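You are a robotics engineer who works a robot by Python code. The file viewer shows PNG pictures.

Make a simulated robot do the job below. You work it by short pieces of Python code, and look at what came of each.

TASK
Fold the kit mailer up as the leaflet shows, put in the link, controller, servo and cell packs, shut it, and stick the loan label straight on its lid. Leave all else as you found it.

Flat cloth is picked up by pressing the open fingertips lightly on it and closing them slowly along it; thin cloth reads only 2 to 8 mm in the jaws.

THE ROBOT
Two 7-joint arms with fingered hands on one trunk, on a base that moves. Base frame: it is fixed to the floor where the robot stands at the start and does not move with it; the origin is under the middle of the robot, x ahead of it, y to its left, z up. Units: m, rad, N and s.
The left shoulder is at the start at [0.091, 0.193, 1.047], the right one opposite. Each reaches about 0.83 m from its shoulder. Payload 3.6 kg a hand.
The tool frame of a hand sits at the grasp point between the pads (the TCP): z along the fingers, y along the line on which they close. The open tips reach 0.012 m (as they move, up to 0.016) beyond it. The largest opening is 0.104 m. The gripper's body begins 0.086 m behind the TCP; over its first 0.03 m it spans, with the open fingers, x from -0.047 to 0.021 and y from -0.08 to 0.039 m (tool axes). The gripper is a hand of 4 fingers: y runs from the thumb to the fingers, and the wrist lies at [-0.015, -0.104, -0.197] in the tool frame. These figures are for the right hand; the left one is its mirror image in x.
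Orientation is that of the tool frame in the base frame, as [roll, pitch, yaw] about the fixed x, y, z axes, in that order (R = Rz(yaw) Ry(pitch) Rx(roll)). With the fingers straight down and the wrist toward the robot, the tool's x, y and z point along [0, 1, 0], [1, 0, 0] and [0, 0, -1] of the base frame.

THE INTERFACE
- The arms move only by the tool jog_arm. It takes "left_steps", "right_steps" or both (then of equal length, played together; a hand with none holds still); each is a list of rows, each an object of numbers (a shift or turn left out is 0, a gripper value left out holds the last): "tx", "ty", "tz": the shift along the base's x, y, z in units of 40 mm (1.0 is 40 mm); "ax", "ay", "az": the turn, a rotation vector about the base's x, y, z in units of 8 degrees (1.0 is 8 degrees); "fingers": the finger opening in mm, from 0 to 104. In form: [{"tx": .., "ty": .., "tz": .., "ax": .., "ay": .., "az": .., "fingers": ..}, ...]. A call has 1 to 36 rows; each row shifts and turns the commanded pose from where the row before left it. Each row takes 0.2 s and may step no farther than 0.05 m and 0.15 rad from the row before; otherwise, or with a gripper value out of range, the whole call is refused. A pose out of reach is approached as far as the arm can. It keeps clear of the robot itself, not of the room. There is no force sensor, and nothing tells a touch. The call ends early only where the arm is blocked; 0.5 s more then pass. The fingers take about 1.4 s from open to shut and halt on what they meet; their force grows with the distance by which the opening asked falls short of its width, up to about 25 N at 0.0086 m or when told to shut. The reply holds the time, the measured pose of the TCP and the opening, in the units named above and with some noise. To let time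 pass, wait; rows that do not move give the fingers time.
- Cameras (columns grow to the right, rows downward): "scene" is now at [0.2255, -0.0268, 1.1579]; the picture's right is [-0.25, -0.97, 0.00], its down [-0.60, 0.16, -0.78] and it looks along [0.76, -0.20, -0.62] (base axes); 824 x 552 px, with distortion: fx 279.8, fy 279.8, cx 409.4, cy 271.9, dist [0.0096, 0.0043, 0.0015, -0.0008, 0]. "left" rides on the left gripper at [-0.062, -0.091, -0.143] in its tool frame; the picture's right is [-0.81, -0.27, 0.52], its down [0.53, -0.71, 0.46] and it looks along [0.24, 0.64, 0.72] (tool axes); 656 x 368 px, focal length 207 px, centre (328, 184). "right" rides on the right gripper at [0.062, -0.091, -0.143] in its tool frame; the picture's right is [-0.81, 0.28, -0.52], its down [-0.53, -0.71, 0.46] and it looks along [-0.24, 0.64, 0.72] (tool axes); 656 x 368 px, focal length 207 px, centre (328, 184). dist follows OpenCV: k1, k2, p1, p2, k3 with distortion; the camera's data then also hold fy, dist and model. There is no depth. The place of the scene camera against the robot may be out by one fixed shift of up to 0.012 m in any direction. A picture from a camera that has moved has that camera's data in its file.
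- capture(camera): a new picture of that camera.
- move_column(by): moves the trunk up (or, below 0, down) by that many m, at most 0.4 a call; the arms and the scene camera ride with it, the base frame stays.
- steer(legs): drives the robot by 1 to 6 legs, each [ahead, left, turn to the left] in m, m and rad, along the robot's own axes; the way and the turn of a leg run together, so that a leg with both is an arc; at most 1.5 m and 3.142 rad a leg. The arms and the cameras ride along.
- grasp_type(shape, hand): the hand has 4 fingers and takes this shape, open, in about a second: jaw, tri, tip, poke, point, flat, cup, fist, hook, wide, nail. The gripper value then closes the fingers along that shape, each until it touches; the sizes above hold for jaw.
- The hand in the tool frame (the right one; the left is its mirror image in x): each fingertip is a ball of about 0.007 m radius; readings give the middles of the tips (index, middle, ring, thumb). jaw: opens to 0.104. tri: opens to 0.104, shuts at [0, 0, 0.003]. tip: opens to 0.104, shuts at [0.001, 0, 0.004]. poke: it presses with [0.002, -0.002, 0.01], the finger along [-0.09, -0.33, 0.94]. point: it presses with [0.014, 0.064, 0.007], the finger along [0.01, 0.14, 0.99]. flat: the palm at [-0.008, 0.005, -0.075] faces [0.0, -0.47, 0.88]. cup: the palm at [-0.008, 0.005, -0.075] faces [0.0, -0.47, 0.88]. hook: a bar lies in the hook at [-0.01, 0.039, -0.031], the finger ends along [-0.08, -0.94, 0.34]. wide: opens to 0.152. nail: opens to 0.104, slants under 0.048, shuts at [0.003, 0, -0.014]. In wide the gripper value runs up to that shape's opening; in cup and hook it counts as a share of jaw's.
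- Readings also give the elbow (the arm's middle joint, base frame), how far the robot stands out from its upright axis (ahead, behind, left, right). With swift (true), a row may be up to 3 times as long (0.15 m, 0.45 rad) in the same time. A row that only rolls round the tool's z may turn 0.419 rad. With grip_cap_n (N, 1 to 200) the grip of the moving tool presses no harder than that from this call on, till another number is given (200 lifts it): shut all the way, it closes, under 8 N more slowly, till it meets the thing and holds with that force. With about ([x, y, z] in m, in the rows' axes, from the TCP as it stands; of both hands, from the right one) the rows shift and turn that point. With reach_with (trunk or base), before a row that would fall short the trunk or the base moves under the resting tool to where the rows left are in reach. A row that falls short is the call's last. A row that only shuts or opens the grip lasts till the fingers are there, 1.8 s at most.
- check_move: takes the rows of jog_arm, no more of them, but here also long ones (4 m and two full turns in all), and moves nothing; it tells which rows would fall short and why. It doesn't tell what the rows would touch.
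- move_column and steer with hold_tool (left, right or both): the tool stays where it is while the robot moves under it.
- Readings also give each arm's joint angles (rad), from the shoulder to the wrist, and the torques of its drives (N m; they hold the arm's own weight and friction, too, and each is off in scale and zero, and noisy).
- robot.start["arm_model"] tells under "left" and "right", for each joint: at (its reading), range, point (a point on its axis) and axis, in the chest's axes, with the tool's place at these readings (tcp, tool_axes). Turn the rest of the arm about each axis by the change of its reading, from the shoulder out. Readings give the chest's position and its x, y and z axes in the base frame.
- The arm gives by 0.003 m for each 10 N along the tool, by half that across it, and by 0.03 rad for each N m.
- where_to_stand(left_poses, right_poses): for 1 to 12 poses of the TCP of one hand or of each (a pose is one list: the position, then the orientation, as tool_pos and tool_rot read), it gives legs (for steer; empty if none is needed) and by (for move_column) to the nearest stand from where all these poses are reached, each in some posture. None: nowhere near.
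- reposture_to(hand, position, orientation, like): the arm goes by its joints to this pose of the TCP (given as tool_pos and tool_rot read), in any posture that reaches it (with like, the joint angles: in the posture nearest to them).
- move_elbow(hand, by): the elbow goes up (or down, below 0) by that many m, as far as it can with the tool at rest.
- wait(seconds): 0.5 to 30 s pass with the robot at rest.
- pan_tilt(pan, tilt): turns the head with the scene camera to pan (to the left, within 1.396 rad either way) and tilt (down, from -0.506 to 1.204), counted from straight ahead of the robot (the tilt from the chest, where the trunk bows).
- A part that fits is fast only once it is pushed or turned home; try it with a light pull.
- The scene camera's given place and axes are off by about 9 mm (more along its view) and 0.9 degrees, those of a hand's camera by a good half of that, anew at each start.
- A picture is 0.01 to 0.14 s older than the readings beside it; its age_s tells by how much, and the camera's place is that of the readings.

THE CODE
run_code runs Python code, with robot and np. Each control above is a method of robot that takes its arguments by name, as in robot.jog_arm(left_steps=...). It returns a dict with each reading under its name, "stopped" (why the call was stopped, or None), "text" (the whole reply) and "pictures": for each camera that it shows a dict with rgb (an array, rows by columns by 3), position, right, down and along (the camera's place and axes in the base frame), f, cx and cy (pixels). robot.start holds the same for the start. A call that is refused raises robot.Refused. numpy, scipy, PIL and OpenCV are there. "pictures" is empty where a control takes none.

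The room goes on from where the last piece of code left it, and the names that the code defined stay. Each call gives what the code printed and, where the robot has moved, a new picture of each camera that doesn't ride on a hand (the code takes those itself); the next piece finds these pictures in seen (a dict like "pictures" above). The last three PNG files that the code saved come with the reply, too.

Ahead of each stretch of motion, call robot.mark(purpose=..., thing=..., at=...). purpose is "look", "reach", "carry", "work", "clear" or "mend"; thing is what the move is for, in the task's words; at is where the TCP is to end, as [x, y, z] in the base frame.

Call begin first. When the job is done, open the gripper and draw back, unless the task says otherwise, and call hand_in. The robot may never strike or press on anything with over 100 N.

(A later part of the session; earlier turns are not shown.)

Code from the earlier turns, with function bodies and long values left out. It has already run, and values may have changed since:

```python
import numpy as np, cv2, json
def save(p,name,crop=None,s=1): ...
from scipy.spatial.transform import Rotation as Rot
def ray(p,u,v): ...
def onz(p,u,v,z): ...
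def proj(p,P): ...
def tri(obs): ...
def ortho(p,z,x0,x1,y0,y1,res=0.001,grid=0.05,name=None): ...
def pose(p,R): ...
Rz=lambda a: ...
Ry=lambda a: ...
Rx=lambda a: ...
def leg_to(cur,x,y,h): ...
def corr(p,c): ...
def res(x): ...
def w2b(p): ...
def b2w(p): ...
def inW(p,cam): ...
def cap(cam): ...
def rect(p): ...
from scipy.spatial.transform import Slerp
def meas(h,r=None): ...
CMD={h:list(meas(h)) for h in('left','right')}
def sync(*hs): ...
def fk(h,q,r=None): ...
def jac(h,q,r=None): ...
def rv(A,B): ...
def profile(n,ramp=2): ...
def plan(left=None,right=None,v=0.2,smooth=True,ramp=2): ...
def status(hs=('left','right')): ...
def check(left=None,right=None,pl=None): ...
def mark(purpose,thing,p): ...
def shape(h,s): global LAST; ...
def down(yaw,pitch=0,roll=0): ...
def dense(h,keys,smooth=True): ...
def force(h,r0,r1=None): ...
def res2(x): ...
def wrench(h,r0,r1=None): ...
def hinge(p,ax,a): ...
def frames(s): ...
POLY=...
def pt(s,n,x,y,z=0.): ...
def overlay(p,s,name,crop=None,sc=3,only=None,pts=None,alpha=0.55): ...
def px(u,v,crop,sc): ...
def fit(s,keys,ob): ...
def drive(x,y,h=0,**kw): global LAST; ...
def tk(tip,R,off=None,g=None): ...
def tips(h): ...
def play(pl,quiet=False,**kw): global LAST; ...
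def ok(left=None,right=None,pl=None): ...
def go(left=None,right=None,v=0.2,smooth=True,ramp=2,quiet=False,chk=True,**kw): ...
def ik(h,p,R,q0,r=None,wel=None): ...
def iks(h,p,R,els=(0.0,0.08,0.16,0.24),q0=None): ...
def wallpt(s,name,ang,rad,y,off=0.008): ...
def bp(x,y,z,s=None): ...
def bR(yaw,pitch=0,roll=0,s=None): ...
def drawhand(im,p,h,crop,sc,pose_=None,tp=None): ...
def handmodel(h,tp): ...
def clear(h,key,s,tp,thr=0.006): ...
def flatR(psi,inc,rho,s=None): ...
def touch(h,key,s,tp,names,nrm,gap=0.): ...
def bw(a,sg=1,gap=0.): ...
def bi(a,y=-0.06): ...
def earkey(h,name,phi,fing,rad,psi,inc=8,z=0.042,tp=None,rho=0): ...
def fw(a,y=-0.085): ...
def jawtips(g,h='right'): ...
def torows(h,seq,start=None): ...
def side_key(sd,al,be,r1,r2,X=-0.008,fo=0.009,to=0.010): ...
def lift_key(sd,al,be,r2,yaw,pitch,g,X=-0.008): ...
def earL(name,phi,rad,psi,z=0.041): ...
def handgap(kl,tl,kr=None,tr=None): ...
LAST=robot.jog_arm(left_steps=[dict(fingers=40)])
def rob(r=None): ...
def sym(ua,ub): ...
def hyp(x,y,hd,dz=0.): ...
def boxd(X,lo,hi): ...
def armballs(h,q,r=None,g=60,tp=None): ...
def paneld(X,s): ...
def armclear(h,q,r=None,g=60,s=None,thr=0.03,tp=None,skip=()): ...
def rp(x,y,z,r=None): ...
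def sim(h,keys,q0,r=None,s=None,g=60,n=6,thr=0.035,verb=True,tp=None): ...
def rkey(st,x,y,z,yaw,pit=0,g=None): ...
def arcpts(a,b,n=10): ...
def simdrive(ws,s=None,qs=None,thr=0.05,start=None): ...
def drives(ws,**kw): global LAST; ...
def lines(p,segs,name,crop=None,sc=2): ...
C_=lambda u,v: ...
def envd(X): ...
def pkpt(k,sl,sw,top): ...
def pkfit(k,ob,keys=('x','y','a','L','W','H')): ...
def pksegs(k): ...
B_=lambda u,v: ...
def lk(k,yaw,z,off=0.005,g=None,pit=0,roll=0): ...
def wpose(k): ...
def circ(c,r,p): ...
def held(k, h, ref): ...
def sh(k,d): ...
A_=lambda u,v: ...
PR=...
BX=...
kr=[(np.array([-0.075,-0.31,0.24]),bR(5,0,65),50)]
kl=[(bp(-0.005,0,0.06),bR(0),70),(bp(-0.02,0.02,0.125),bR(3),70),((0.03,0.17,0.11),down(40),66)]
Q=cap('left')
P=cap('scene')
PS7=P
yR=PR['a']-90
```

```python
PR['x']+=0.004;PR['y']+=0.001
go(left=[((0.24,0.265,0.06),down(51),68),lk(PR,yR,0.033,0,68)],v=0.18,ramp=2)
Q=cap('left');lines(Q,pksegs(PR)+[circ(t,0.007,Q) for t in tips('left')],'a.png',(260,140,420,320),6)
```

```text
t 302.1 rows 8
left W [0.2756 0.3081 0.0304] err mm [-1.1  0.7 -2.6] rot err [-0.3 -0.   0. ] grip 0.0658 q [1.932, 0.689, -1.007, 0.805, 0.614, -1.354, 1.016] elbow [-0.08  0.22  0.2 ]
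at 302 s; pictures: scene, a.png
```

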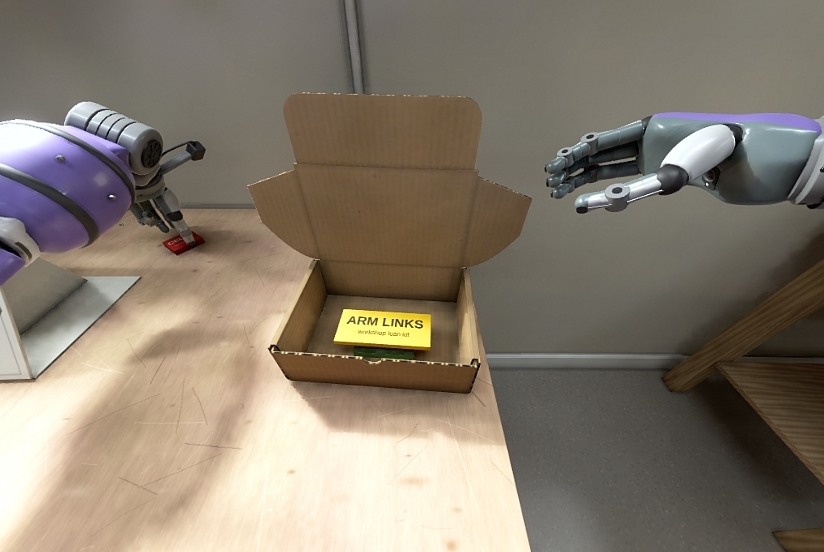

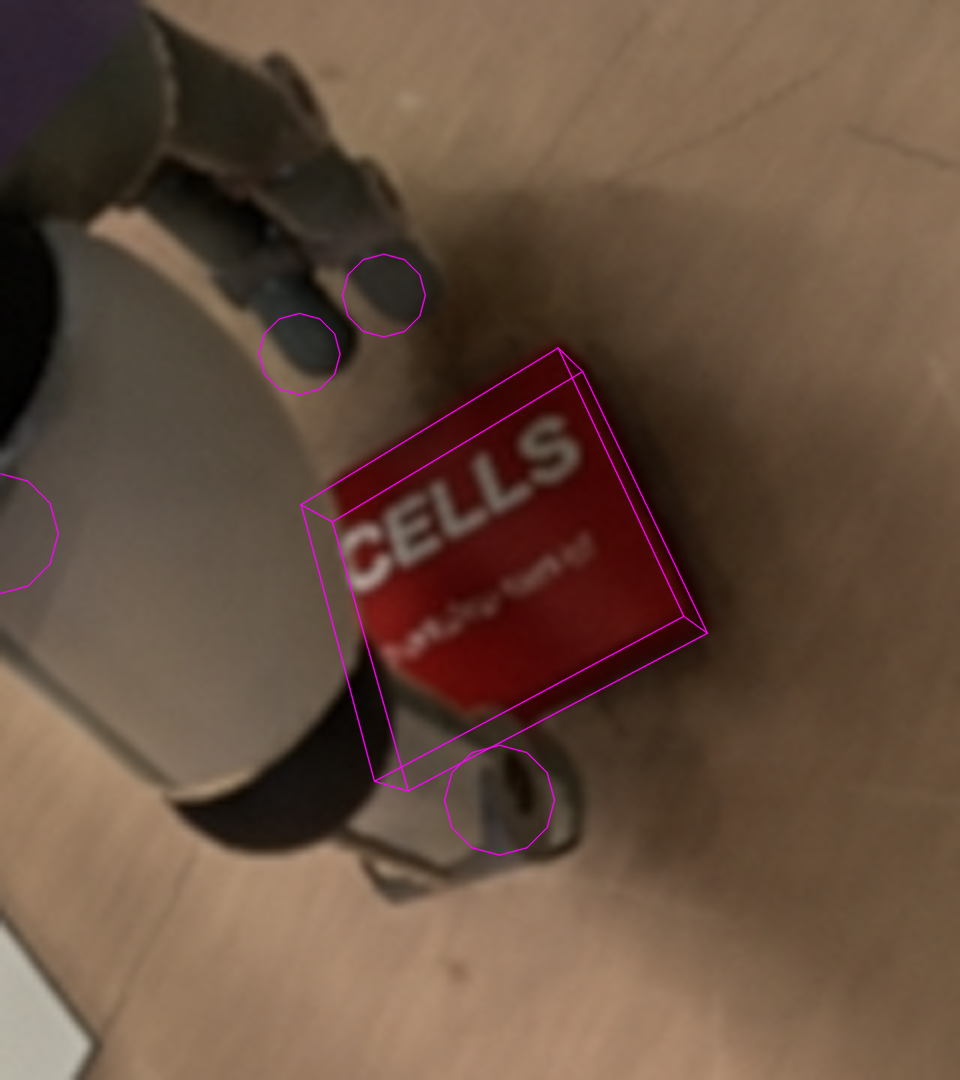

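```python
kl=[lk(PR,yR,0.04,0,None),((0.12,0.19,0.11),down(25),None),((0.02,0.03,0.125),down(-10),None),(bp(-0.005,0,0.105),bR(-12),None),(bp(-0.005,0,0.07),bR(-8),None),(bp(-0.005,0,0.0425),bR(-8),None)]
sim('left',kl,LAST['left_joint angles'],None,BX,g=48,thr=0.03)
go(left=[lk(PR,yR,0.010,0,66)],v=0.07)
go(left=[(CMD['left'][0],CMD['left'][1],36)],grip_cap_n=12)
print(LAST['left_fingertips']);REF=meas('left')
assert 0.040<LAST['left_grip_width']<0.052
print(ok(left=kl))
```

```text
[0.277 0.307 0.04 ] q [ 1.94  0.69 -1.01  0.82  0.61 -1.37  1.01] err 0.000 el [-0.08  0.21  0.2 ] {}
[0.12 0.19 0.11] q [ 1.78  1.21 -0.89  1.98  0.97 -1.6   1.05] err 0.000 el [-0.21  0.32  0.22] {}
[0.02  0.03  0.125] q [ 1.82  1.15 -0.85  2.43  1.2  -1.59  0.98] err 0.000 el [-0.19  0.31  0.22] {}
[ 0.039 -0.124  0.105] q [ 1.92  0.59 -1.09  2.28  0.97 -1.76  1.18] err 0.000 el [-0.07  0.19  0.19] {'box.soL:I0': 28, 'box.spL:I0': 28, 'box.siL:I0': 29, 'box.efL:T0': 28, 'box.soL:M0': 26, 'box.spL:M0': 24, 'box.siL:M0': 24, 'box.soL:R0': 30, 'box.spL:R0': 27, 'box.siL:R0': 27, 'box.lid:R3': 18}
[ 0.039 -0.124  0.07 ] q [ 1.85  0.59 -1.16  2.3   0.85 -1.76  1.25] err 0.000 el [-0.07  0.19  0.17] {'box.lid:R3': 18, 'box.back:M2': 25, 'box.back:R2': 23}
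[ 0.039 -0.124  0.042] q [ 1.8   0.61 -1.21  2.3   0.77 -1.71  1.25] err 0.000 el [-0.08  0.19  0.16] {'box.front:T2': 28, 'box.back:R2': 22, 'box.lid:R3': 19, 'box.back:M3': 20, 'box.front:T3': 26, 'box.back:R3': 19, 'box.base:M0': 28}
t 303.0 rows 2
left W [0.2774 0.3091 0.0118] err mm [0.6 1.7 1.8] rot err [ 0.2 -0.1  0.1] grip 0.0656 q [1.897, 0.681, -1.007, 0.792, 0.597, -1.318, 1.031] elbow [-0.08  0.21  0.19]
t 303.7 rows 1
left W [0.2775 0.3087 0.0123] err mm [0.8 1.3 2.3] rot err [-0.1 -0.   0.1] grip 0.0482 q [1.899, 0.681, -1.005, 0.791, 0.6, -1.319, 1.03] elbow [-0.08  0.21  0.19]
[[-0.0089, 0.029, 0.0045], [0.0088, 0.0287, 0.0044], [0.0245, -0.0078, -0.0546], [-0.0002, -0.0325, 0.0026]]
True
at 304 s; pictures: scene
```

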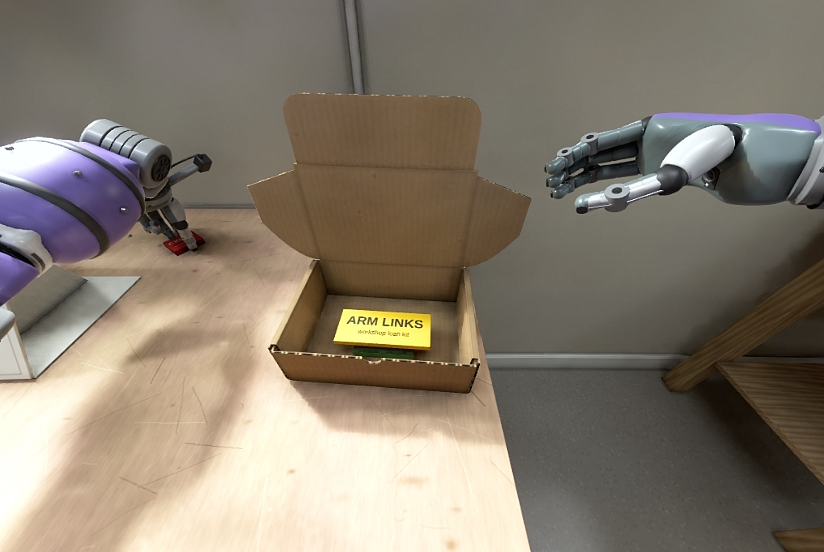

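```python
def tob(X): return Rz(-BX['yaw'])@(np.array(X)-[BX['x'],BX['y'],0])
cs_=[tob(onz(PS7,u,v,0.031)) for u,v in[(342,309),(431,314),(431,346),(334,341)]];print(np.round(cs_,3),np.mean(cs_,0))
mark('carry','cell pack',kl[-1][0])
go(left=kl[:4],v=0.22,ramp=3)
print(LAST['left_fingertips'])
go(left=kl[4:],v=0.1,ramp=2)
Q=cap('left');overlay(Q,BX,'a.png',None,2)
```

```text
[[ 0.024  0.07   0.031]
 [ 0.024 -0.064  0.031]
 [-0.031 -0.065  0.031]
 [-0.032  0.067  0.031]] [-0.00370793  0.00200543  0.031     ]
t 307.6 rows 17
left W [ 0.0375 -0.1247  0.1028] err mm [-1.2 -0.8 -2.2] rot err [0.3 0.3 0.2] grip 0.0431 q [1.937, 0.593, -1.107, 2.279, 0.981, -1.761, 1.189] elbow [-0.07  0.19  0.19]
[[-0.0092, 0.0283, 0.0042], [0.0087, 0.0279, 0.0048], [0.0248, -0.0042, -0.0657], [0.0009, -0.0317, 0.0038]]
t 309.2 rows 6
left W [ 0.0403 -0.1243  0.0475] err mm [ 1.6 -0.4  5. ] rot err [-0.3 -0.5  0.1] grip 0.0435 q [1.813, 0.604, -1.204, 2.297, 0.78, -1.717, 1.258] elbow [-0.08  0.19  0.16]
at 309 s; pictures: scene, a.png
```

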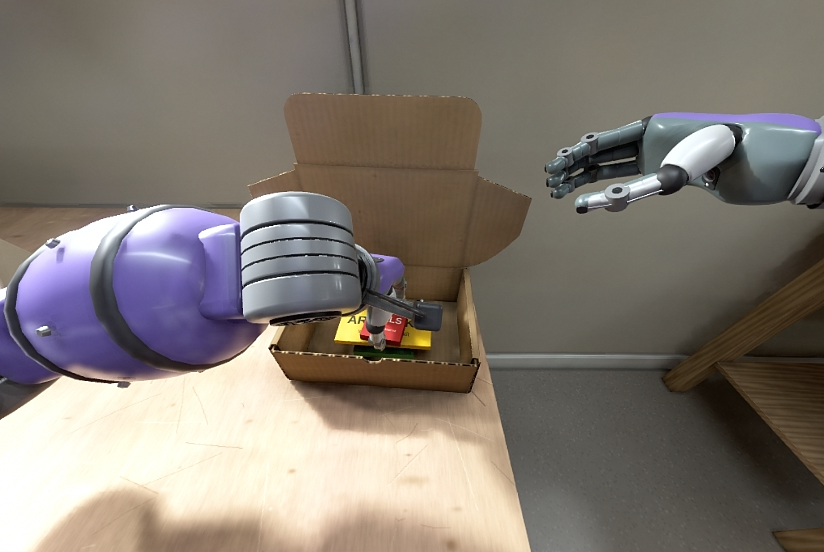

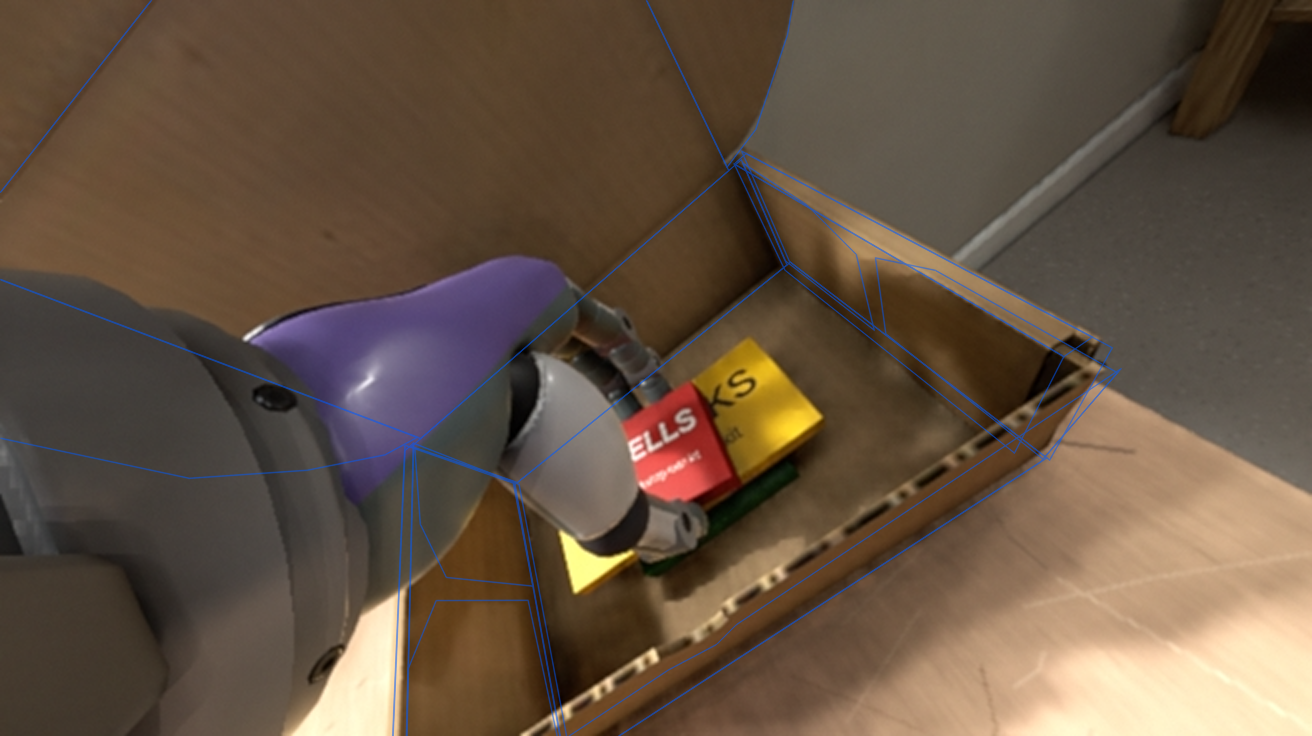

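```python
for k in('duL','duR','tuck'):
    s=dict(BX);s[k]=90;print(k,tob(pt(s,k,*{'duL':(0.25,0.157),'duR':(0.25,-0.157),'tuck':(0.36,0)}[k])).round(3))
s=dict(BX,lid=90);print(tob(pt(s,'lid',0.305,0)).round(4),tob(pt(s,'lid',0.155,0)).round(4),tob(pt(s,'front',-0.156,0.05)).round(4),[tob(pt(s,'siL',*p_)).round(4) for p_ in POLY['siL']],[tob(pt(s,'spL',*p_)).round(4) for p_ in POLY['spL']])
```

```text
duL [0.027 0.107 0.174]
duR [ 0.027 -0.107  0.174]
tuck [ 0.022 -0.     0.229]
[-0.0741 -0.      0.0769] [ 0.0759 -0.      0.079 ] [-0.082   0.05    0.0798] [array([-0.074,  0.11 ,  0.081]), array([-0.071,  0.11 ,  0.005]), array([0.071, 0.11 , 0.005]), array([0.074, 0.11 , 0.081])] [array([-0.074,  0.117,  0.081]), array([-0.074,  0.11 ,  0.081]), array([0.074, 0.11 , 0.081]), array([0.074, 0.117, 0.081])]
at 309 s; pictures: none, as the robot has not moved
```

```python
def SR(h,spin,t,yaw=0,s=None): return bR(yaw,spin,(90-t)*(1 if h=='right' else -1),s=s)
def tuckkey(lam,th,lead=0,g=0,r=0.052,y=-0.078,t=15):
    s=dict(BX,lid=lam-(BX['back']-90),tuck=th);R_=SR('right',lam+th+lead,t)
    return tk(pt(s,'tuck',0.305+r,y),R_,[0,0,0.003],g),s
def flapkey(h,s0,phi,g,t=30,r=0.05,hx=0.248,gap=0.,yaw=0):
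    n='duL' if h=='left' else 'duR';sg=1 if h=='left' else -1;s=dict(s0);s[n]=phi
    R_=SR(h,s['lid']+s['back']-90,t,yaw);tp=jawtips(g,h)
    k=tk(pt(s,n,hx,sg*(0.107+r),-0.010),R_,tp[3],g);nrm=frames(s)[n][:3,2]
    M=handmodel(h,tp);nm=handmodel.names;Fi=np.linalg.inv(frames(s)[n]);p_=k[0]-nrm*0.02;c=np.array(POLY[n],np.float32)*1000
    sel=[i for i,a in enumerate(nm) if a[0]=='T']
    for it in range(10):
        Lc=(np.c_[M[sel,:3]@R_.T+p_,np.ones(len(sel))]@Fi.T)[:,:3]
        e=np.array([max(0,-cv2.pointPolygonTest(c,(float(a*1000),float(b*1000)),True))/1000 for a,b,_ in Lc])
        d=np.hypot(e,Lc[:,2])-M[sel,3]-0.0015;p_=p_+nrm*(d.min()-gap)
    return (p_,R_,g),s
for th,ld in[(0,0),(50,10),(80,20),(110,20),(70,0)]:
    k,s=tuckkey(-3,th,ld);print(th,tob(k[0]).round(3),clear('right',k,s,jawtips(3),0.012))
S1b=dict(BX,lid=-11,tuck=70)
for phi,g in[(0,50),(30,50),(60,50),(90,50),(110,48),(125,44),(142,36)]:
    k,s=flapkey('left',S1b,phi,g);print(phi,tob(k[0]).round(3),clear('left',k,s,jawtips(g,'left'),0.012))
for st in[(*rob()[0][:2],0),(-0.50,-0.14,0)]:
    r_=hyp(*st);print('==',st)
    kk=[tuckkey(-1,0,0,40,y=-0.13)[0]]+[tuckkey(-3,th,ld)[0] for th,ld in[(0,0),(50,10),(110,20),(70,0)]]+[tuckkey(-10,70,0,40,y=-0.15)[0]]+[(bp(0.11,-0.24,0.22),SR('right',0,30),50)]+[flapkey('right',S1b,phi,g)[0] for phi,g in[(0,50),(60,50),(142,36)]]
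    sim('right',kk,LAST['right_joint angles'],r_,None,n=4)
    kk=[(bp(-0.01,0.0,0.125),bR(-8),60),(bp(0.0,0.20,0.18),SR('left',0,55),50),(bp(0.13,0.23,0.19),SR('left',-8,30),50)]+[flapkey('left',S1b,phi,g)[0] for phi,g in[(0,50),(60,50),(142,36)]]
    sim('left',kk,LAST['left_joint angles'],r_,None,n=4)
```

```text
0 [ 0.087 -0.081  0.281] ['tuck:T0 -1']
50 [ 0.045 -0.081  0.265] ['tuck:I0 -2']
80 [ 0.032 -0.081  0.24 ] ['tuck:I0 -3']
110 [ 0.033 -0.081  0.213] ['tuck:I0 -3', 'duR:flange 7']
70 [ 0.035 -0.081  0.249] ['tuck:T0 -1']
0 [0.142 0.159 0.163] ['duL:T2 0']
30 [0.109 0.158 0.169] ['duL:T0 0']
60 [0.088 0.143 0.173] ['duL:T0 0']
90 [0.076 0.12  0.175] ['lid:I0 7', 'duL:T0 -0']
110 [0.074 0.102 0.175] ['lid:I0 3', 'duL:T0 0']
125 [0.076 0.089 0.175] ['lid:I0 3', 'duL:T0 -0']
142 [0.08  0.076 0.174] ['lid:M0 3', 'duL:T0 -0']
== (np.float64(-0.426449628601603), np.float64(-0.1594400648066692), 0)
[ 0.114 -0.262  0.282] q [ 1.44  0.93 -0.34  2.08  1.44 -0.92  1.41] err 0.000 el [-0.17 -0.59  0.14] {}
[ 0.125 -0.211  0.281] q [ 1.55  0.79 -0.46  2.08  1.27 -0.98  1.57] err 0.000 el [-0.13 -0.56  0.13] {}
[ 0.083 -0.208  0.265] q [ 1.22  0.95 -0.59  2.2   0.85  0.04  0.97] err 0.000 el [-0.2 -0.6  0.1] {}
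[ 0.072 -0.207  0.213] q [ 1.37  0.76 -0.84  1.63  0.11  1.15  0.57] err 0.000 el [-0.16 -0.55  0.09] {}
[ 0.073 -0.207  0.249] q [ 1.19  0.96 -0.66  2.16  0.72  0.24  0.91] err 0.000 el [-0.21 -0.6   0.1 ] {}
[ 0.09  -0.281  0.253] q [ 1.26  1.22 -0.72  2.08  0.74  0.4   1.18] err 0.000 el [-0.24 -0.64  0.16] {}
[ 0.137 -0.371  0.22 ] q [ 2.97  1.23 -2.47  1.75 -0.1   0.47  3.  ] err 0.026 el [-0.23 -0.64  0.32] {}
[ 0.175 -0.293  0.163] q [ 2.9   0.9  -2.57  1.76  0.19  0.28  3.  ] err 0.021 el [-0.16 -0.59  0.37] {}
[ 0.122 -0.273  0.173] q [ 2.97  1.01 -2.57  2.    0.15  0.13  3.  ] err 0.020 el [-0.19 -0.61  0.36] {}
[ 0.118 -0.206  0.174] q [ 2.8   0.95 -2.24  2.07  1.42 -0.26  1.83] err 0.016 el [-0.16 -0.59  0.35] {}
[ 0.034 -0.124  0.125] q [ 1.97  0.55 -1.07  2.28  1.01 -1.85  1.26] err 0.000 el [-0.06  0.18  0.2 ] {}
[0.057 0.075 0.18 ] q [ 1.54  1.44 -0.59  2.08  1.76 -1.05  0.76] err 0.000 el [-0.28  0.34  0.24] {}
[0.189 0.097 0.19 ] q [ 1.7   0.98 -0.62  1.32  1.93 -1.24  0.53] err 0.000 el [-0.16  0.28  0.18] {'leaflet:wrist': 10}
[0.196 0.025 0.163] q [ 1.67  0.91 -0.7   1.45  1.82 -1.11  0.7 ] err 0.000 el [-0.15  0.27  0.17] {'leaflet:wrist': 22}
[0.141 0.013 0.173] q [ 1.58  1.06 -0.66  1.73  1.84 -1.03  0.85] err 0.000 el [-0.19  0.3   0.17] {}
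[ 0.128 -0.054  0.174] q [ 1.62  0.99 -0.74  1.88  1.66 -0.97  1.09] err 0.000 el [-0.17  0.28  0.17] {}
== (-0.5, -0.14, 0)
[ 0.114 -0.262  0.282] q [ 1.57  0.79 -0.4   1.75  1.52 -0.97  1.16] err 0.000 el [-0.21 -0.55  0.14] {}
[ 0.125 -0.211  0.281] q [ 1.64  0.69 -0.5   1.75  1.38 -0.97  1.3 ] err 0.000 el [-0.18 -0.52  0.14] {}
[ 0.083 -0.208  0.265] q [ 1.16  0.45 -0.16  1.88  1.78 -0.57 -0.21] err 0.000 el [-0.24 -0.46  0.02] {}
[ 0.072 -0.207  0.213] q [ 1.33  0.07  0.15  1.22  2.25 -1.62 -1.89] err 0.000 el [-0.18 -0.36  0.03] {'table:elbow': 25}
[ 0.073 -0.207  0.249] q [ 1.09  0.28 -0.02  1.85  1.88 -0.74 -0.56] err 0.000 el [-0.25 -0.42 -0.  ] {'table:elbow': 24}
[ 0.09  -0.281  0.253] q [ 1.13  0.41  0.07  1.75  1.96 -0.82 -0.44] err 0.000 el [-0.24 -0.46  0.02] {}
[ 0.137 -0.371  0.22 ] q [ 1.56  0.84 -0.31  1.48  1.59 -1.2   0.72] err 0.000 el [-0.22 -0.56  0.15] {}
[ 0.175 -0.293  0.163] q [ 1.62  0.66 -0.48  1.37  1.44 -1.19  0.85] err 0.000 el [-0.18 -0.51  0.14] {}
[ 0.122 -0.273  0.173] q [ 1.52  0.75 -0.45  1.67  1.42 -1.18  1.06] err 0.000 el [-0.21 -0.54  0.12] {}
[ 0.118 -0.206  0.174] q [ 1.56  0.65 -0.53  1.74  1.26 -1.16  1.23] err 0.000 el [-0.19 -0.51  0.12] {}
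[ 0.034 -0.124  0.125] q [ 2.    0.47 -1.11  1.98  0.94 -1.72  1.08] err 0.000 el [-0.12  0.17  0.21] {}
[0.057 0.075 0.18 ] q [ 1.65  1.1  -0.6   1.84  1.55 -1.25  0.75] err 0.000 el [-0.26  0.32  0.19] {}
[0.189 0.097 0.19 ] q [ 1.88  0.68 -0.59  0.88  1.73 -1.35  0.39] err 0.000 el [-0.16  0.24  0.2 ] {'leaflet:wrist': 10}
[0.196 0.025 0.163] q [ 1.81  0.62 -0.64  1.02  1.67 -1.23  0.54] err 0.000 el [-0.15  0.22  0.17] {'leaflet:wrist': 22}
[0.141 0.013 0.173] q [ 1.68  0.77 -0.61  1.4   1.67 -1.18  0.76] err 0.000 el [-0.19  0.26  0.16] {}
[ 0.128 -0.054  0.174] q [ 1.68  0.71 -0.67  1.55  1.55 -1.11  0.96] err 0.000 el [-0.18  0.24  0.15] {}
at 309 s; pictures: none, as the robot has not moved
```

```python
def seqR(t=15):
    return [tuckkey(-1,0,0,40,y=-0.13,t=t)[0]]+[tuckkey(-3,th,ld,t=t)[0] for th,ld in[(0,0),(25,5),(50,10),(80,20),(110,20),(90,10),(70,0)]]+[tuckkey(-10,70,0,0,t=t)[0],tuckkey(-10,70,0,40,y=-0.15,t=t)[0],(bp(0.09,-0.19,0.25),SR('right',20,25),50),(bp(0.14,-0.19,0.2),SR('right',-8,30),50)]+[flapkey('right',S1b,phi,g)[0] for phi,g in[(0,50),(60,50),(142,36)]]
for t in(15,0):
    print('tilt',t,ok(right=seqR(t)))
    sim('right',seqR(t),LAST['right_joint angles'],None,None,n=8)
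```

```text
36 rows: right hand would fall short: row 31, 32, 33, 34, 35, 36 (row 31: joint 1, 7 at its end (1 is at the shoulder); short by 0.016 m and 0.157 rad; another posture of the arm reaches the last pose; with reach_with the robot looks for a place from which the rows are in reach)
right fingertips at the last pose, as now bent (base frame): [[0.977, -0.688, 0.972], [0.975, -0.697, 0.958], [0.974, -0.708, 0.945], [0.912, -0.697, 0.979]]
tilt 15 False
[ 0.114 -0.262  0.282] q [ 1.44  0.93 -0.34  2.08  1.45 -0.92  1.42] err 0.000 el [-0.17 -0.59  0.14] {}
[ 0.125 -0.211  0.281] q [ 1.55  0.79 -0.47  2.08  1.27 -0.98  1.57] err 0.000 el [-0.14 -0.56  0.13] {}
[ 0.102 -0.209  0.278] q [ 1.3   0.83 -0.41  2.22  1.04 -0.57  1.27] err 0.000 el [-0.18 -0.57  0.1 ] {}
[ 0.083 -0.208  0.265] q [ 1.22  0.95 -0.59  2.2   0.91  0.04  0.92] err 0.000 el [-0.2 -0.6  0.1] {}
[ 0.071 -0.207  0.24 ] q [ 1.31  0.91 -0.84  1.93  0.44  0.72  0.75] err 0.000 el [-0.19 -0.58  0.1 ] {}
[ 0.072 -0.207  0.213] q [ 1.4   0.78 -0.88  1.63  0.14  1.15  0.55] err 0.000 el [-0.15 -0.55  0.09] {}
[ 0.069 -0.207  0.231] q [ 1.3   0.91 -0.84  1.92  0.43  0.74  0.73] err 0.000 el [-0.19 -0.58  0.1 ] {}
[ 0.073 -0.207  0.249] q [ 1.21  0.98 -0.69  2.16  0.79  0.25  0.85] err 0.000 el [-0.21 -0.6   0.11] {}
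[ 0.094 -0.209  0.253] q [ 1.28  0.97 -0.7   2.13  0.85  0.16  0.92] err 0.000 el [-0.2  -0.6   0.11] {}
[ 0.09  -0.281  0.253] q [ 1.31  1.23 -0.79  2.08  0.8   0.42  1.13] err 0.000 el [-0.24 -0.64  0.17] {}
[ 0.121 -0.32   0.25 ] q [ 2.97  1.35 -2.34  2.08 -0.24  0.09  2.97] err 0.000 el [-0.26 -0.65  0.3 ] {}
[ 0.171 -0.323  0.2  ] q [ 2.96  0.98 -2.57  1.72  0.14  0.38  3.  ] err 0.020 el [-0.18 -0.6   0.36] {}
[ 0.175 -0.293  0.163] q [ 2.9   0.9  -2.57  1.76  0.19  0.28  3.  ] err 0.019 el [-0.16 -0.59  0.37] {}
[ 0.122 -0.273  0.173] q [ 2.97  1.01 -2.57  2.    0.15  0.13  3.  ] err 0.020 el [-0.19 -0.61  0.36] {}
[ 0.118 -0.206  0.174] q [ 2.81  0.95 -2.25  2.07  1.42 -0.25  1.83] err 0.018 el [-0.16 -0.59  0.35] {}
tilt 0 True
[ 0.114 -0.262  0.281] q [ 1.23  0.89 -0.25  2.11  1.46 -0.67  1.43] err 0.000 el [-0.2  -0.59  0.1 ] {}
[ 0.125 -0.211  0.281] q [ 1.34  0.75 -0.37  2.11  1.21 -0.74  1.63] err 0.000 el [-0.16 -0.56  0.09] {}
[ 0.102 -0.209  0.277] q [ 1.2   0.79 -0.42  2.12  1.46 -0.29  0.9 ] err 0.000 el [-0.19 -0.57  0.07] {}
[ 0.084 -0.208  0.264] q [ 1.01  0.35 -0.09  2.    2.01 -0.68 -0.32] err 0.000 el [-0.19 -0.46 -0.01] {}
[ 0.071 -0.207  0.24 ] q [ 1.11  0.12  0.06  1.71  2.24 -1.26 -1.16] err 0.000 el [-0.16 -0.39 -0.01] {}
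[ 0.072 -0.207  0.214] q [ 1.25  0.1   0.07  1.46  2.27 -1.65 -1.65] err 0.000 el [-0.13 -0.38  0.02] {}
[ 0.07  -0.207  0.232] q [ 1.09  0.12  0.06  1.7   2.25 -1.27 -1.18] err 0.000 el [-0.17 -0.39 -0.01] {}
[ 0.074 -0.207  0.249] q [ 0.98  0.25 -0.02  1.94  2.1  -0.84 -0.6 ] err 0.000 el [-0.2  -0.43 -0.02] {}
[ 0.095 -0.209  0.253] q [ 1.02  0.29 -0.06  1.92  2.06 -0.76 -0.46] err 0.000 el [-0.19 -0.44 -0.01] {}
[ 0.09  -0.281  0.253] q [ 1.    0.38  0.1   1.87  2.19 -0.9  -0.46] err 0.000 el [-0.2  -0.47 -0.01] {}
[ 0.121 -0.32   0.25 ] q [ 1.17  1.07 -0.2   2.08  1.54 -0.67  0.88] err 0.000 el [-0.23 -0.62  0.13] {}
[ 0.171 -0.323  0.2  ] q [ 1.54  0.92 -0.47  1.75  1.56 -1.12  1.05] err 0.000 el [-0.16 -0.59  0.15] {}
[ 0.175 -0.293  0.163] q [ 1.5   0.87 -0.53  1.77  1.48 -1.07  1.1 ] err 0.000 el [-0.16 -0.58  0.13] {}
[ 0.122 -0.273  0.173] q [ 1.43  0.96 -0.5   2.01  1.43 -1.05  1.3 ] err 0.000 el [-0.18 -0.6   0.14] {}
[ 0.118 -0.206  0.174] q [ 1.51  0.81 -0.61  2.07  1.22 -1.1   1.5 ] err 0.000 el [-0.14 -0.56  0.13] {}
at 309 s; pictures: scene
```

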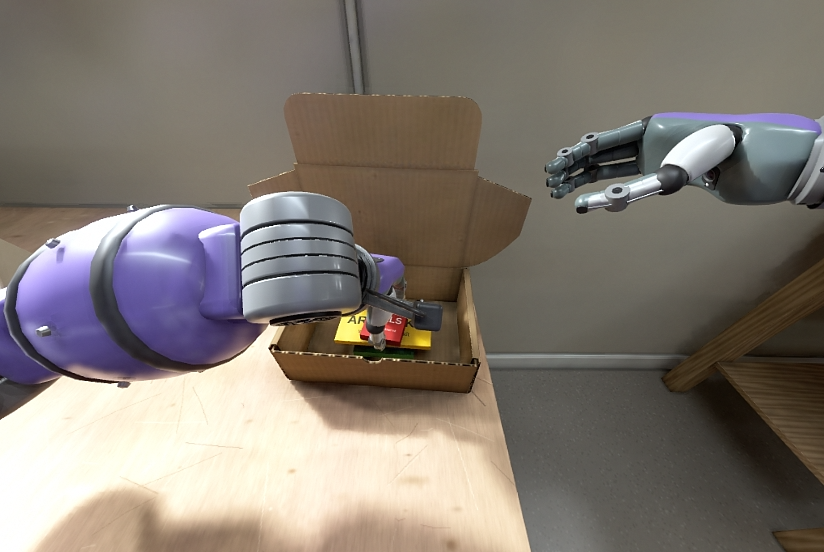

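```python
def trace(h,keys,q0,r=None,step=8):
    q=np.array(q0);p0,R0_,_,_=fk(h,q,r);Qs=[q];E=[];cl=999;e=0
    for k in keys:
        sl=Slerp([0,1],Rot.from_matrix([R0_,k[1]]));n=int(max(1,np.ceil(max(np.degrees(np.linalg.norm(rv(R0_,k[1])))/step,np.linalg.norm(k[0]-p0)/0.04))))
        for f_ in np.linspace(0,1,n+1)[1:]:
            q,ep,er,pts=ik(h,p0+(np.array(k[0])-p0)*f_,sl(f_).as_matrix(),q,r);e=max(e,ep,er*0.2);Qs.append(q);E.append(pts[3])
        p0,R0_=np.array(k[0]),k[1]
    Qs=np.array(Qs);E=np.array(E);d=envd(E)['table'].min()-0.068
    print('err %.3f'%e,'maxstep %.2f'%np.abs(np.diff(Qs,axis=0)).max(),'min|q6| %.2f'%np.abs(Qs[:,5]).min(),'elbow-table %.3f'%d,'qmin',Qs.min(0).round(1),'qmax',Qs.max(0).round(1),'end',q.round(1));return q
for st,t in[(None,30),(None,40),((-0.50,-0.14,0),15),((-0.52,-0.14,0),15),((-0.52,-0.14,0),20),((-0.50,-0.16,0,0.05),15)]:
    print(st,t,end=' ');trace('right',seqR(t),LAST['right_joint angles'],hyp(*st) if st else None)
for t in(30,40): print(t,ok(right=seqR(t)))
```

```text
None 30 err 0.000 maxstep 0.41 min|q6| 0.01 elbow-table 0.173 qmin [ 0.9  0.6 -0.9  1.7 -0.1 -1.2  0.6] qmax [ 1.8  1.4 -0.1  2.4  1.7  1.   1.6] end [ 1.7  0.9 -0.9  2.1  1.3 -0.9  1.6]
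None 40 err 0.000 maxstep 0.34 min|q6| 0.08 elbow-table 0.113 qmin [ 0.8  0.3 -0.8  1.7 -0.3 -1.4  0.6] qmax [ 1.9  1.3 -0.1  2.5  1.7  1.   1.6] end [ 1.6  0.9 -0.8  2.1  1.3 -1.   1.6]
(-0.5, -0.14, 0) 15 err 0.000 maxstep 0.32 min|q6| 0.44 elbow-table 0.027 qmin [ 1.1  0.1 -0.6  1.2  1.3 -1.6 -1.9] qmax [ 1.7  1.2  0.1  2.2  2.3 -0.4  1.3] end [ 1.6  0.7 -0.6  1.7  1.3 -1.1  1.2]
(-0.52, -0.14, 0) 15 err 0.000 maxstep 0.30 min|q6| 0.49 elbow-table 0.030 qmin [ 1.1  0.1 -0.6  1.1  1.3 -1.6 -1.9] qmax [ 1.8  1.2  0.1  2.2  2.2 -0.5  1.2] end [ 1.6  0.6 -0.6  1.6  1.3 -1.1  1.2]
(-0.52, -0.14, 0) 20 err 0.000 maxstep 0.35 min|q6| 0.38 elbow-table 0.026 qmin [ 1.1  0.1 -0.6  1.2  1.3 -1.6 -2. ] qmax [ 1.8  1.2  0.1  2.2  2.3 -0.4  1.2] end [ 1.6  0.7 -0.6  1.6  1.3 -1.1  1.2]
(-0.5, -0.16, 0, 0.05) 15 err 0.000 maxstep 0.36 min|q6| 0.36 elbow-table 0.052 qmin [ 1.   0.1 -0.7  1.1  1.2 -1.7 -2. ] qmax [ 1.6  1.2  0.1  2.2  2.3 -0.4  1.3] end [ 1.5  0.7 -0.7  1.8  1.2 -1.   1.2]
30 True
40 True
at 309 s; pictures: scene
```

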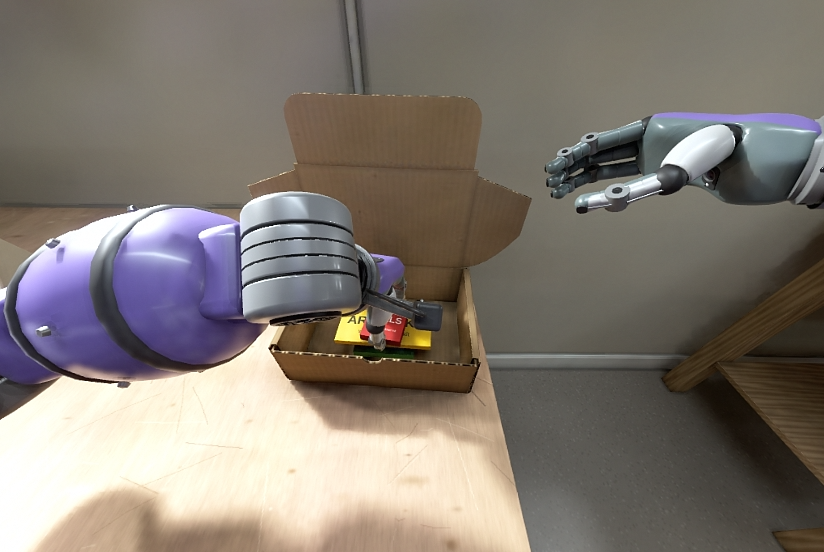

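```python
TT=33
def tuckkey(lam,th,lead=0,g=0,r=0.050,y=-0.075,t=TT,back=0.):
    s=dict(BX,lid=lam-(BX['back']-90),tuck=th);R_=SR('right',lam+th+lead,t)
    return tk(pt(s,'tuck',0.305+r,y),R_,[0,0,0.003+back],g),s
lam0=BX['lid']+BX['back']-90
kl=[(bp(-0.006,0,0.075),bR(-8),62),(bp(-0.02,0.03,0.135),bR(-8,0,-8),62),(bp(0.0,0.19,0.21),SR('left',-4,48),55)]
kr=[tuckkey(lam0,0,0,44,back=0.07)[0],tuckkey(lam0,0,0,40,back=0.035)[0],tuckkey(lam0,0,0,34)[0]]
sim('left',kl,LAST['left_joint angles'],None,BX,thr=0.025)
sim('right',kr,LAST['right_joint angles'],None,BX,thr=0.015)
mark('clear','cell pack',kl[1][0])
go(left=[(CMD['left'][0]+[0,0,0.003],CMD['left'][1],60)],quiet=True)
mark('reach','mailer tuck',kr[-1][0])
go(left=kl,right=kr[:2],v=0.22,ramp=2)
P=cap('scene');overlay(P,BX,'a.png',(230,60,570,400),3)
Q=cap('right');overlay(Q,BX,'b.png',None,2)
```

```text
[ 0.038 -0.124  0.075] q [ 1.87  0.59 -1.15  2.29  0.87 -1.77  1.25] err 0.000 el [-0.07  0.18  0.18] {'box.front:T2': 23, 'box.back:M3': 16, 'box.lid:R3': 16, 'box.back:R2': 17, 'box.back:M2': 19, 'box.front:T1': 24}
[ 0.026 -0.093  0.135] q [ 1.9   0.74 -0.94  2.35  1.12 -1.72  1.23] err 0.000 el [-0.09  0.23  0.2 ] {'box.front:T0': 25, 'box.lid:R3': 20}
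[0.056 0.065 0.21 ] q [ 1.53  1.35 -0.47  2.01  1.84 -1.17  0.82] err 0.000 el [-0.26  0.34  0.22] {'box.duL:M3': 20, 'box.duL:M2': 21}
[ 0.112 -0.265  0.319] q [ 1.83  0.87 -0.48  1.97  1.44 -1.3   1.38] err 0.000 el [-0.13 -0.58  0.2 ] {}
[ 0.114 -0.236  0.3  ] q [ 1.81  0.82 -0.53  2.02  1.35 -1.27  1.44] err 0.000 el [-0.12 -0.57  0.19] {}
[ 0.116 -0.207  0.281] q [ 1.79  0.77 -0.59  2.06  1.26 -1.25  1.51] err 0.000 el [-0.11 -0.56  0.18] {'box.tuck:T0': 15}
t 312.3 rows 9
left W [0.0571 0.0634 0.2114] err mm [ 0.7 -1.9  1.4] rot err [-0.1  0.1 -0.1] grip 0.0537 q [1.524, 1.353, -0.461, 2.012, 1.84, -1.175, 0.82] elbow [-0.26  0.34  0.22]
right W [ 0.116  -0.2347  0.299 ] err mm [ 2.   1.4 -0.7] rot err [-0.1  0.2 -0.2] grip 0.0399 q [1.824, 0.831, -0.557, 2.023, 1.356, -1.262, 1.454] elbow [-0.12 -0.57  0.19]
at 312 s; pictures: scene, a.png, b.png
```

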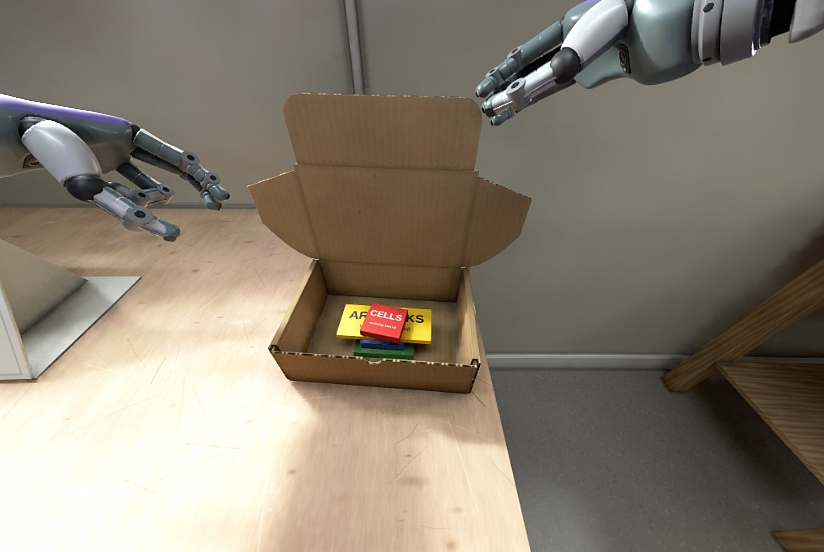

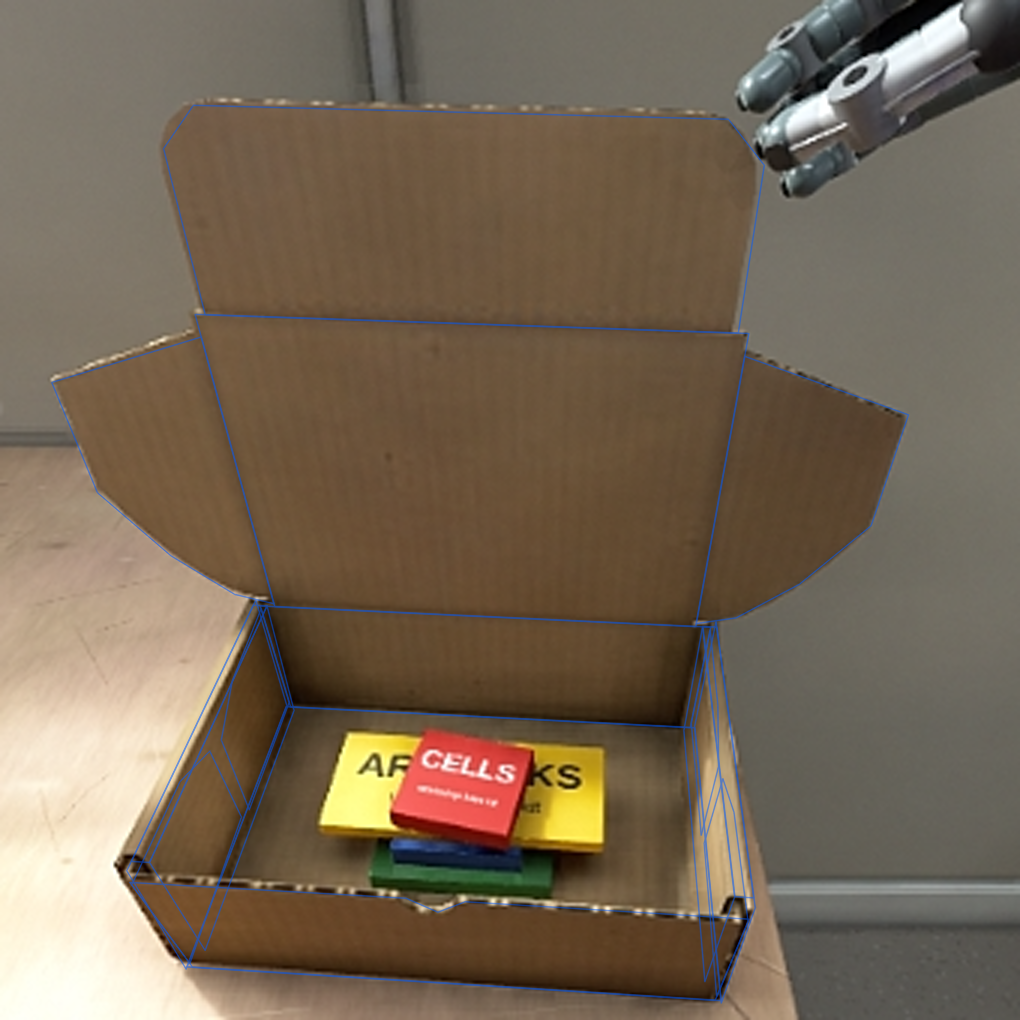

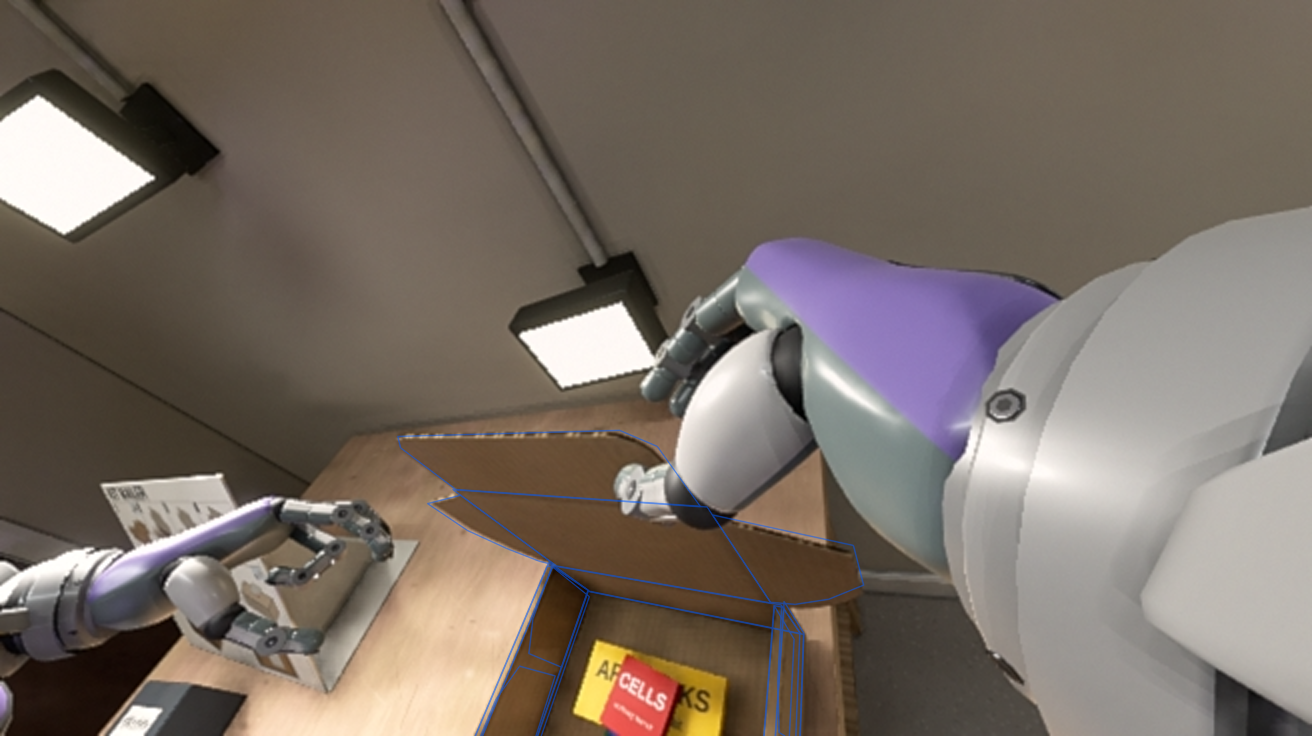

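```python
mark('reach','mailer dust flap',CMD['left'][0])
shape('left','jaw')
mark('reach','mailer tuck',kr[-1][0])
go(right=[tuckkey(lam0,0,0,22)[0]],v=0.1,quiet=True)
go(right=[tuckkey(lam0,0,0,0)[0]],grip_cap_n=25)
print(LAST['right_fingertips'])
kr=[tuckkey(l_,th,ld)[0] for l_,th,ld in[(-1,15,6),(-2,30,11),(-3,45,15),(-3,60,18)]]
mark('work','mailer tuck',tuckkey(-3,108,20)[0][0])
go(right=kr,v=0.16,ramp=2)
print(LAST['right_fingertips'])
P=cap('scene');overlay(P,tuckkey(-3,60)[1],'a.png',(230,60,570,400),3)
Q=cap('left');overlay(Q,tuckkey(-3,60)[1],'b.png',None,2)
```

```text
left jaw [[-0.0066, 0.0565, 0.0025], [0.0111, 0.0576, 0.0039], [0.0272, 0.051, 0.0023], [0.0003, -0.0594, 0.0007]] 0.0991
t 316.9 rows 1
right W [ 0.1159 -0.2061  0.2818] err mm [0.1 0.7 1.2] rot err [-0.2 -0.  -0.2] grip 0.0 q [1.803, 0.777, -0.606, 2.063, 1.257, -1.244, 1.52] elbow [-0.11 -0.56  0.18]
[[0.0067, 0.0027, 0.0032], [-0.0085, 0.0042, 0.0042], [-0.0267, 0.0028, -0.0007], [0.0008, -0.0091, 0.0022]]
t 320.7 rows 16
right W [ 0.0771 -0.203   0.2607] err mm [-1.6  1.3  4.3] rot err [ 0.  -0.3  0.2] grip 0.0 q [0.988, 0.74, -0.391, 2.334, 0.089, -0.138, 1.122] elbow [-0.22 -0.55  0.04]
[[0.0065, 0.0091, 0.0054], [-0.0122, 0.0024, 0.0039], [-0.0278, -0.0014, -0.0015], [0.0039, -0.0038, 0.0004]]
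at 321 s; pictures: scene, a.png, b.png
```

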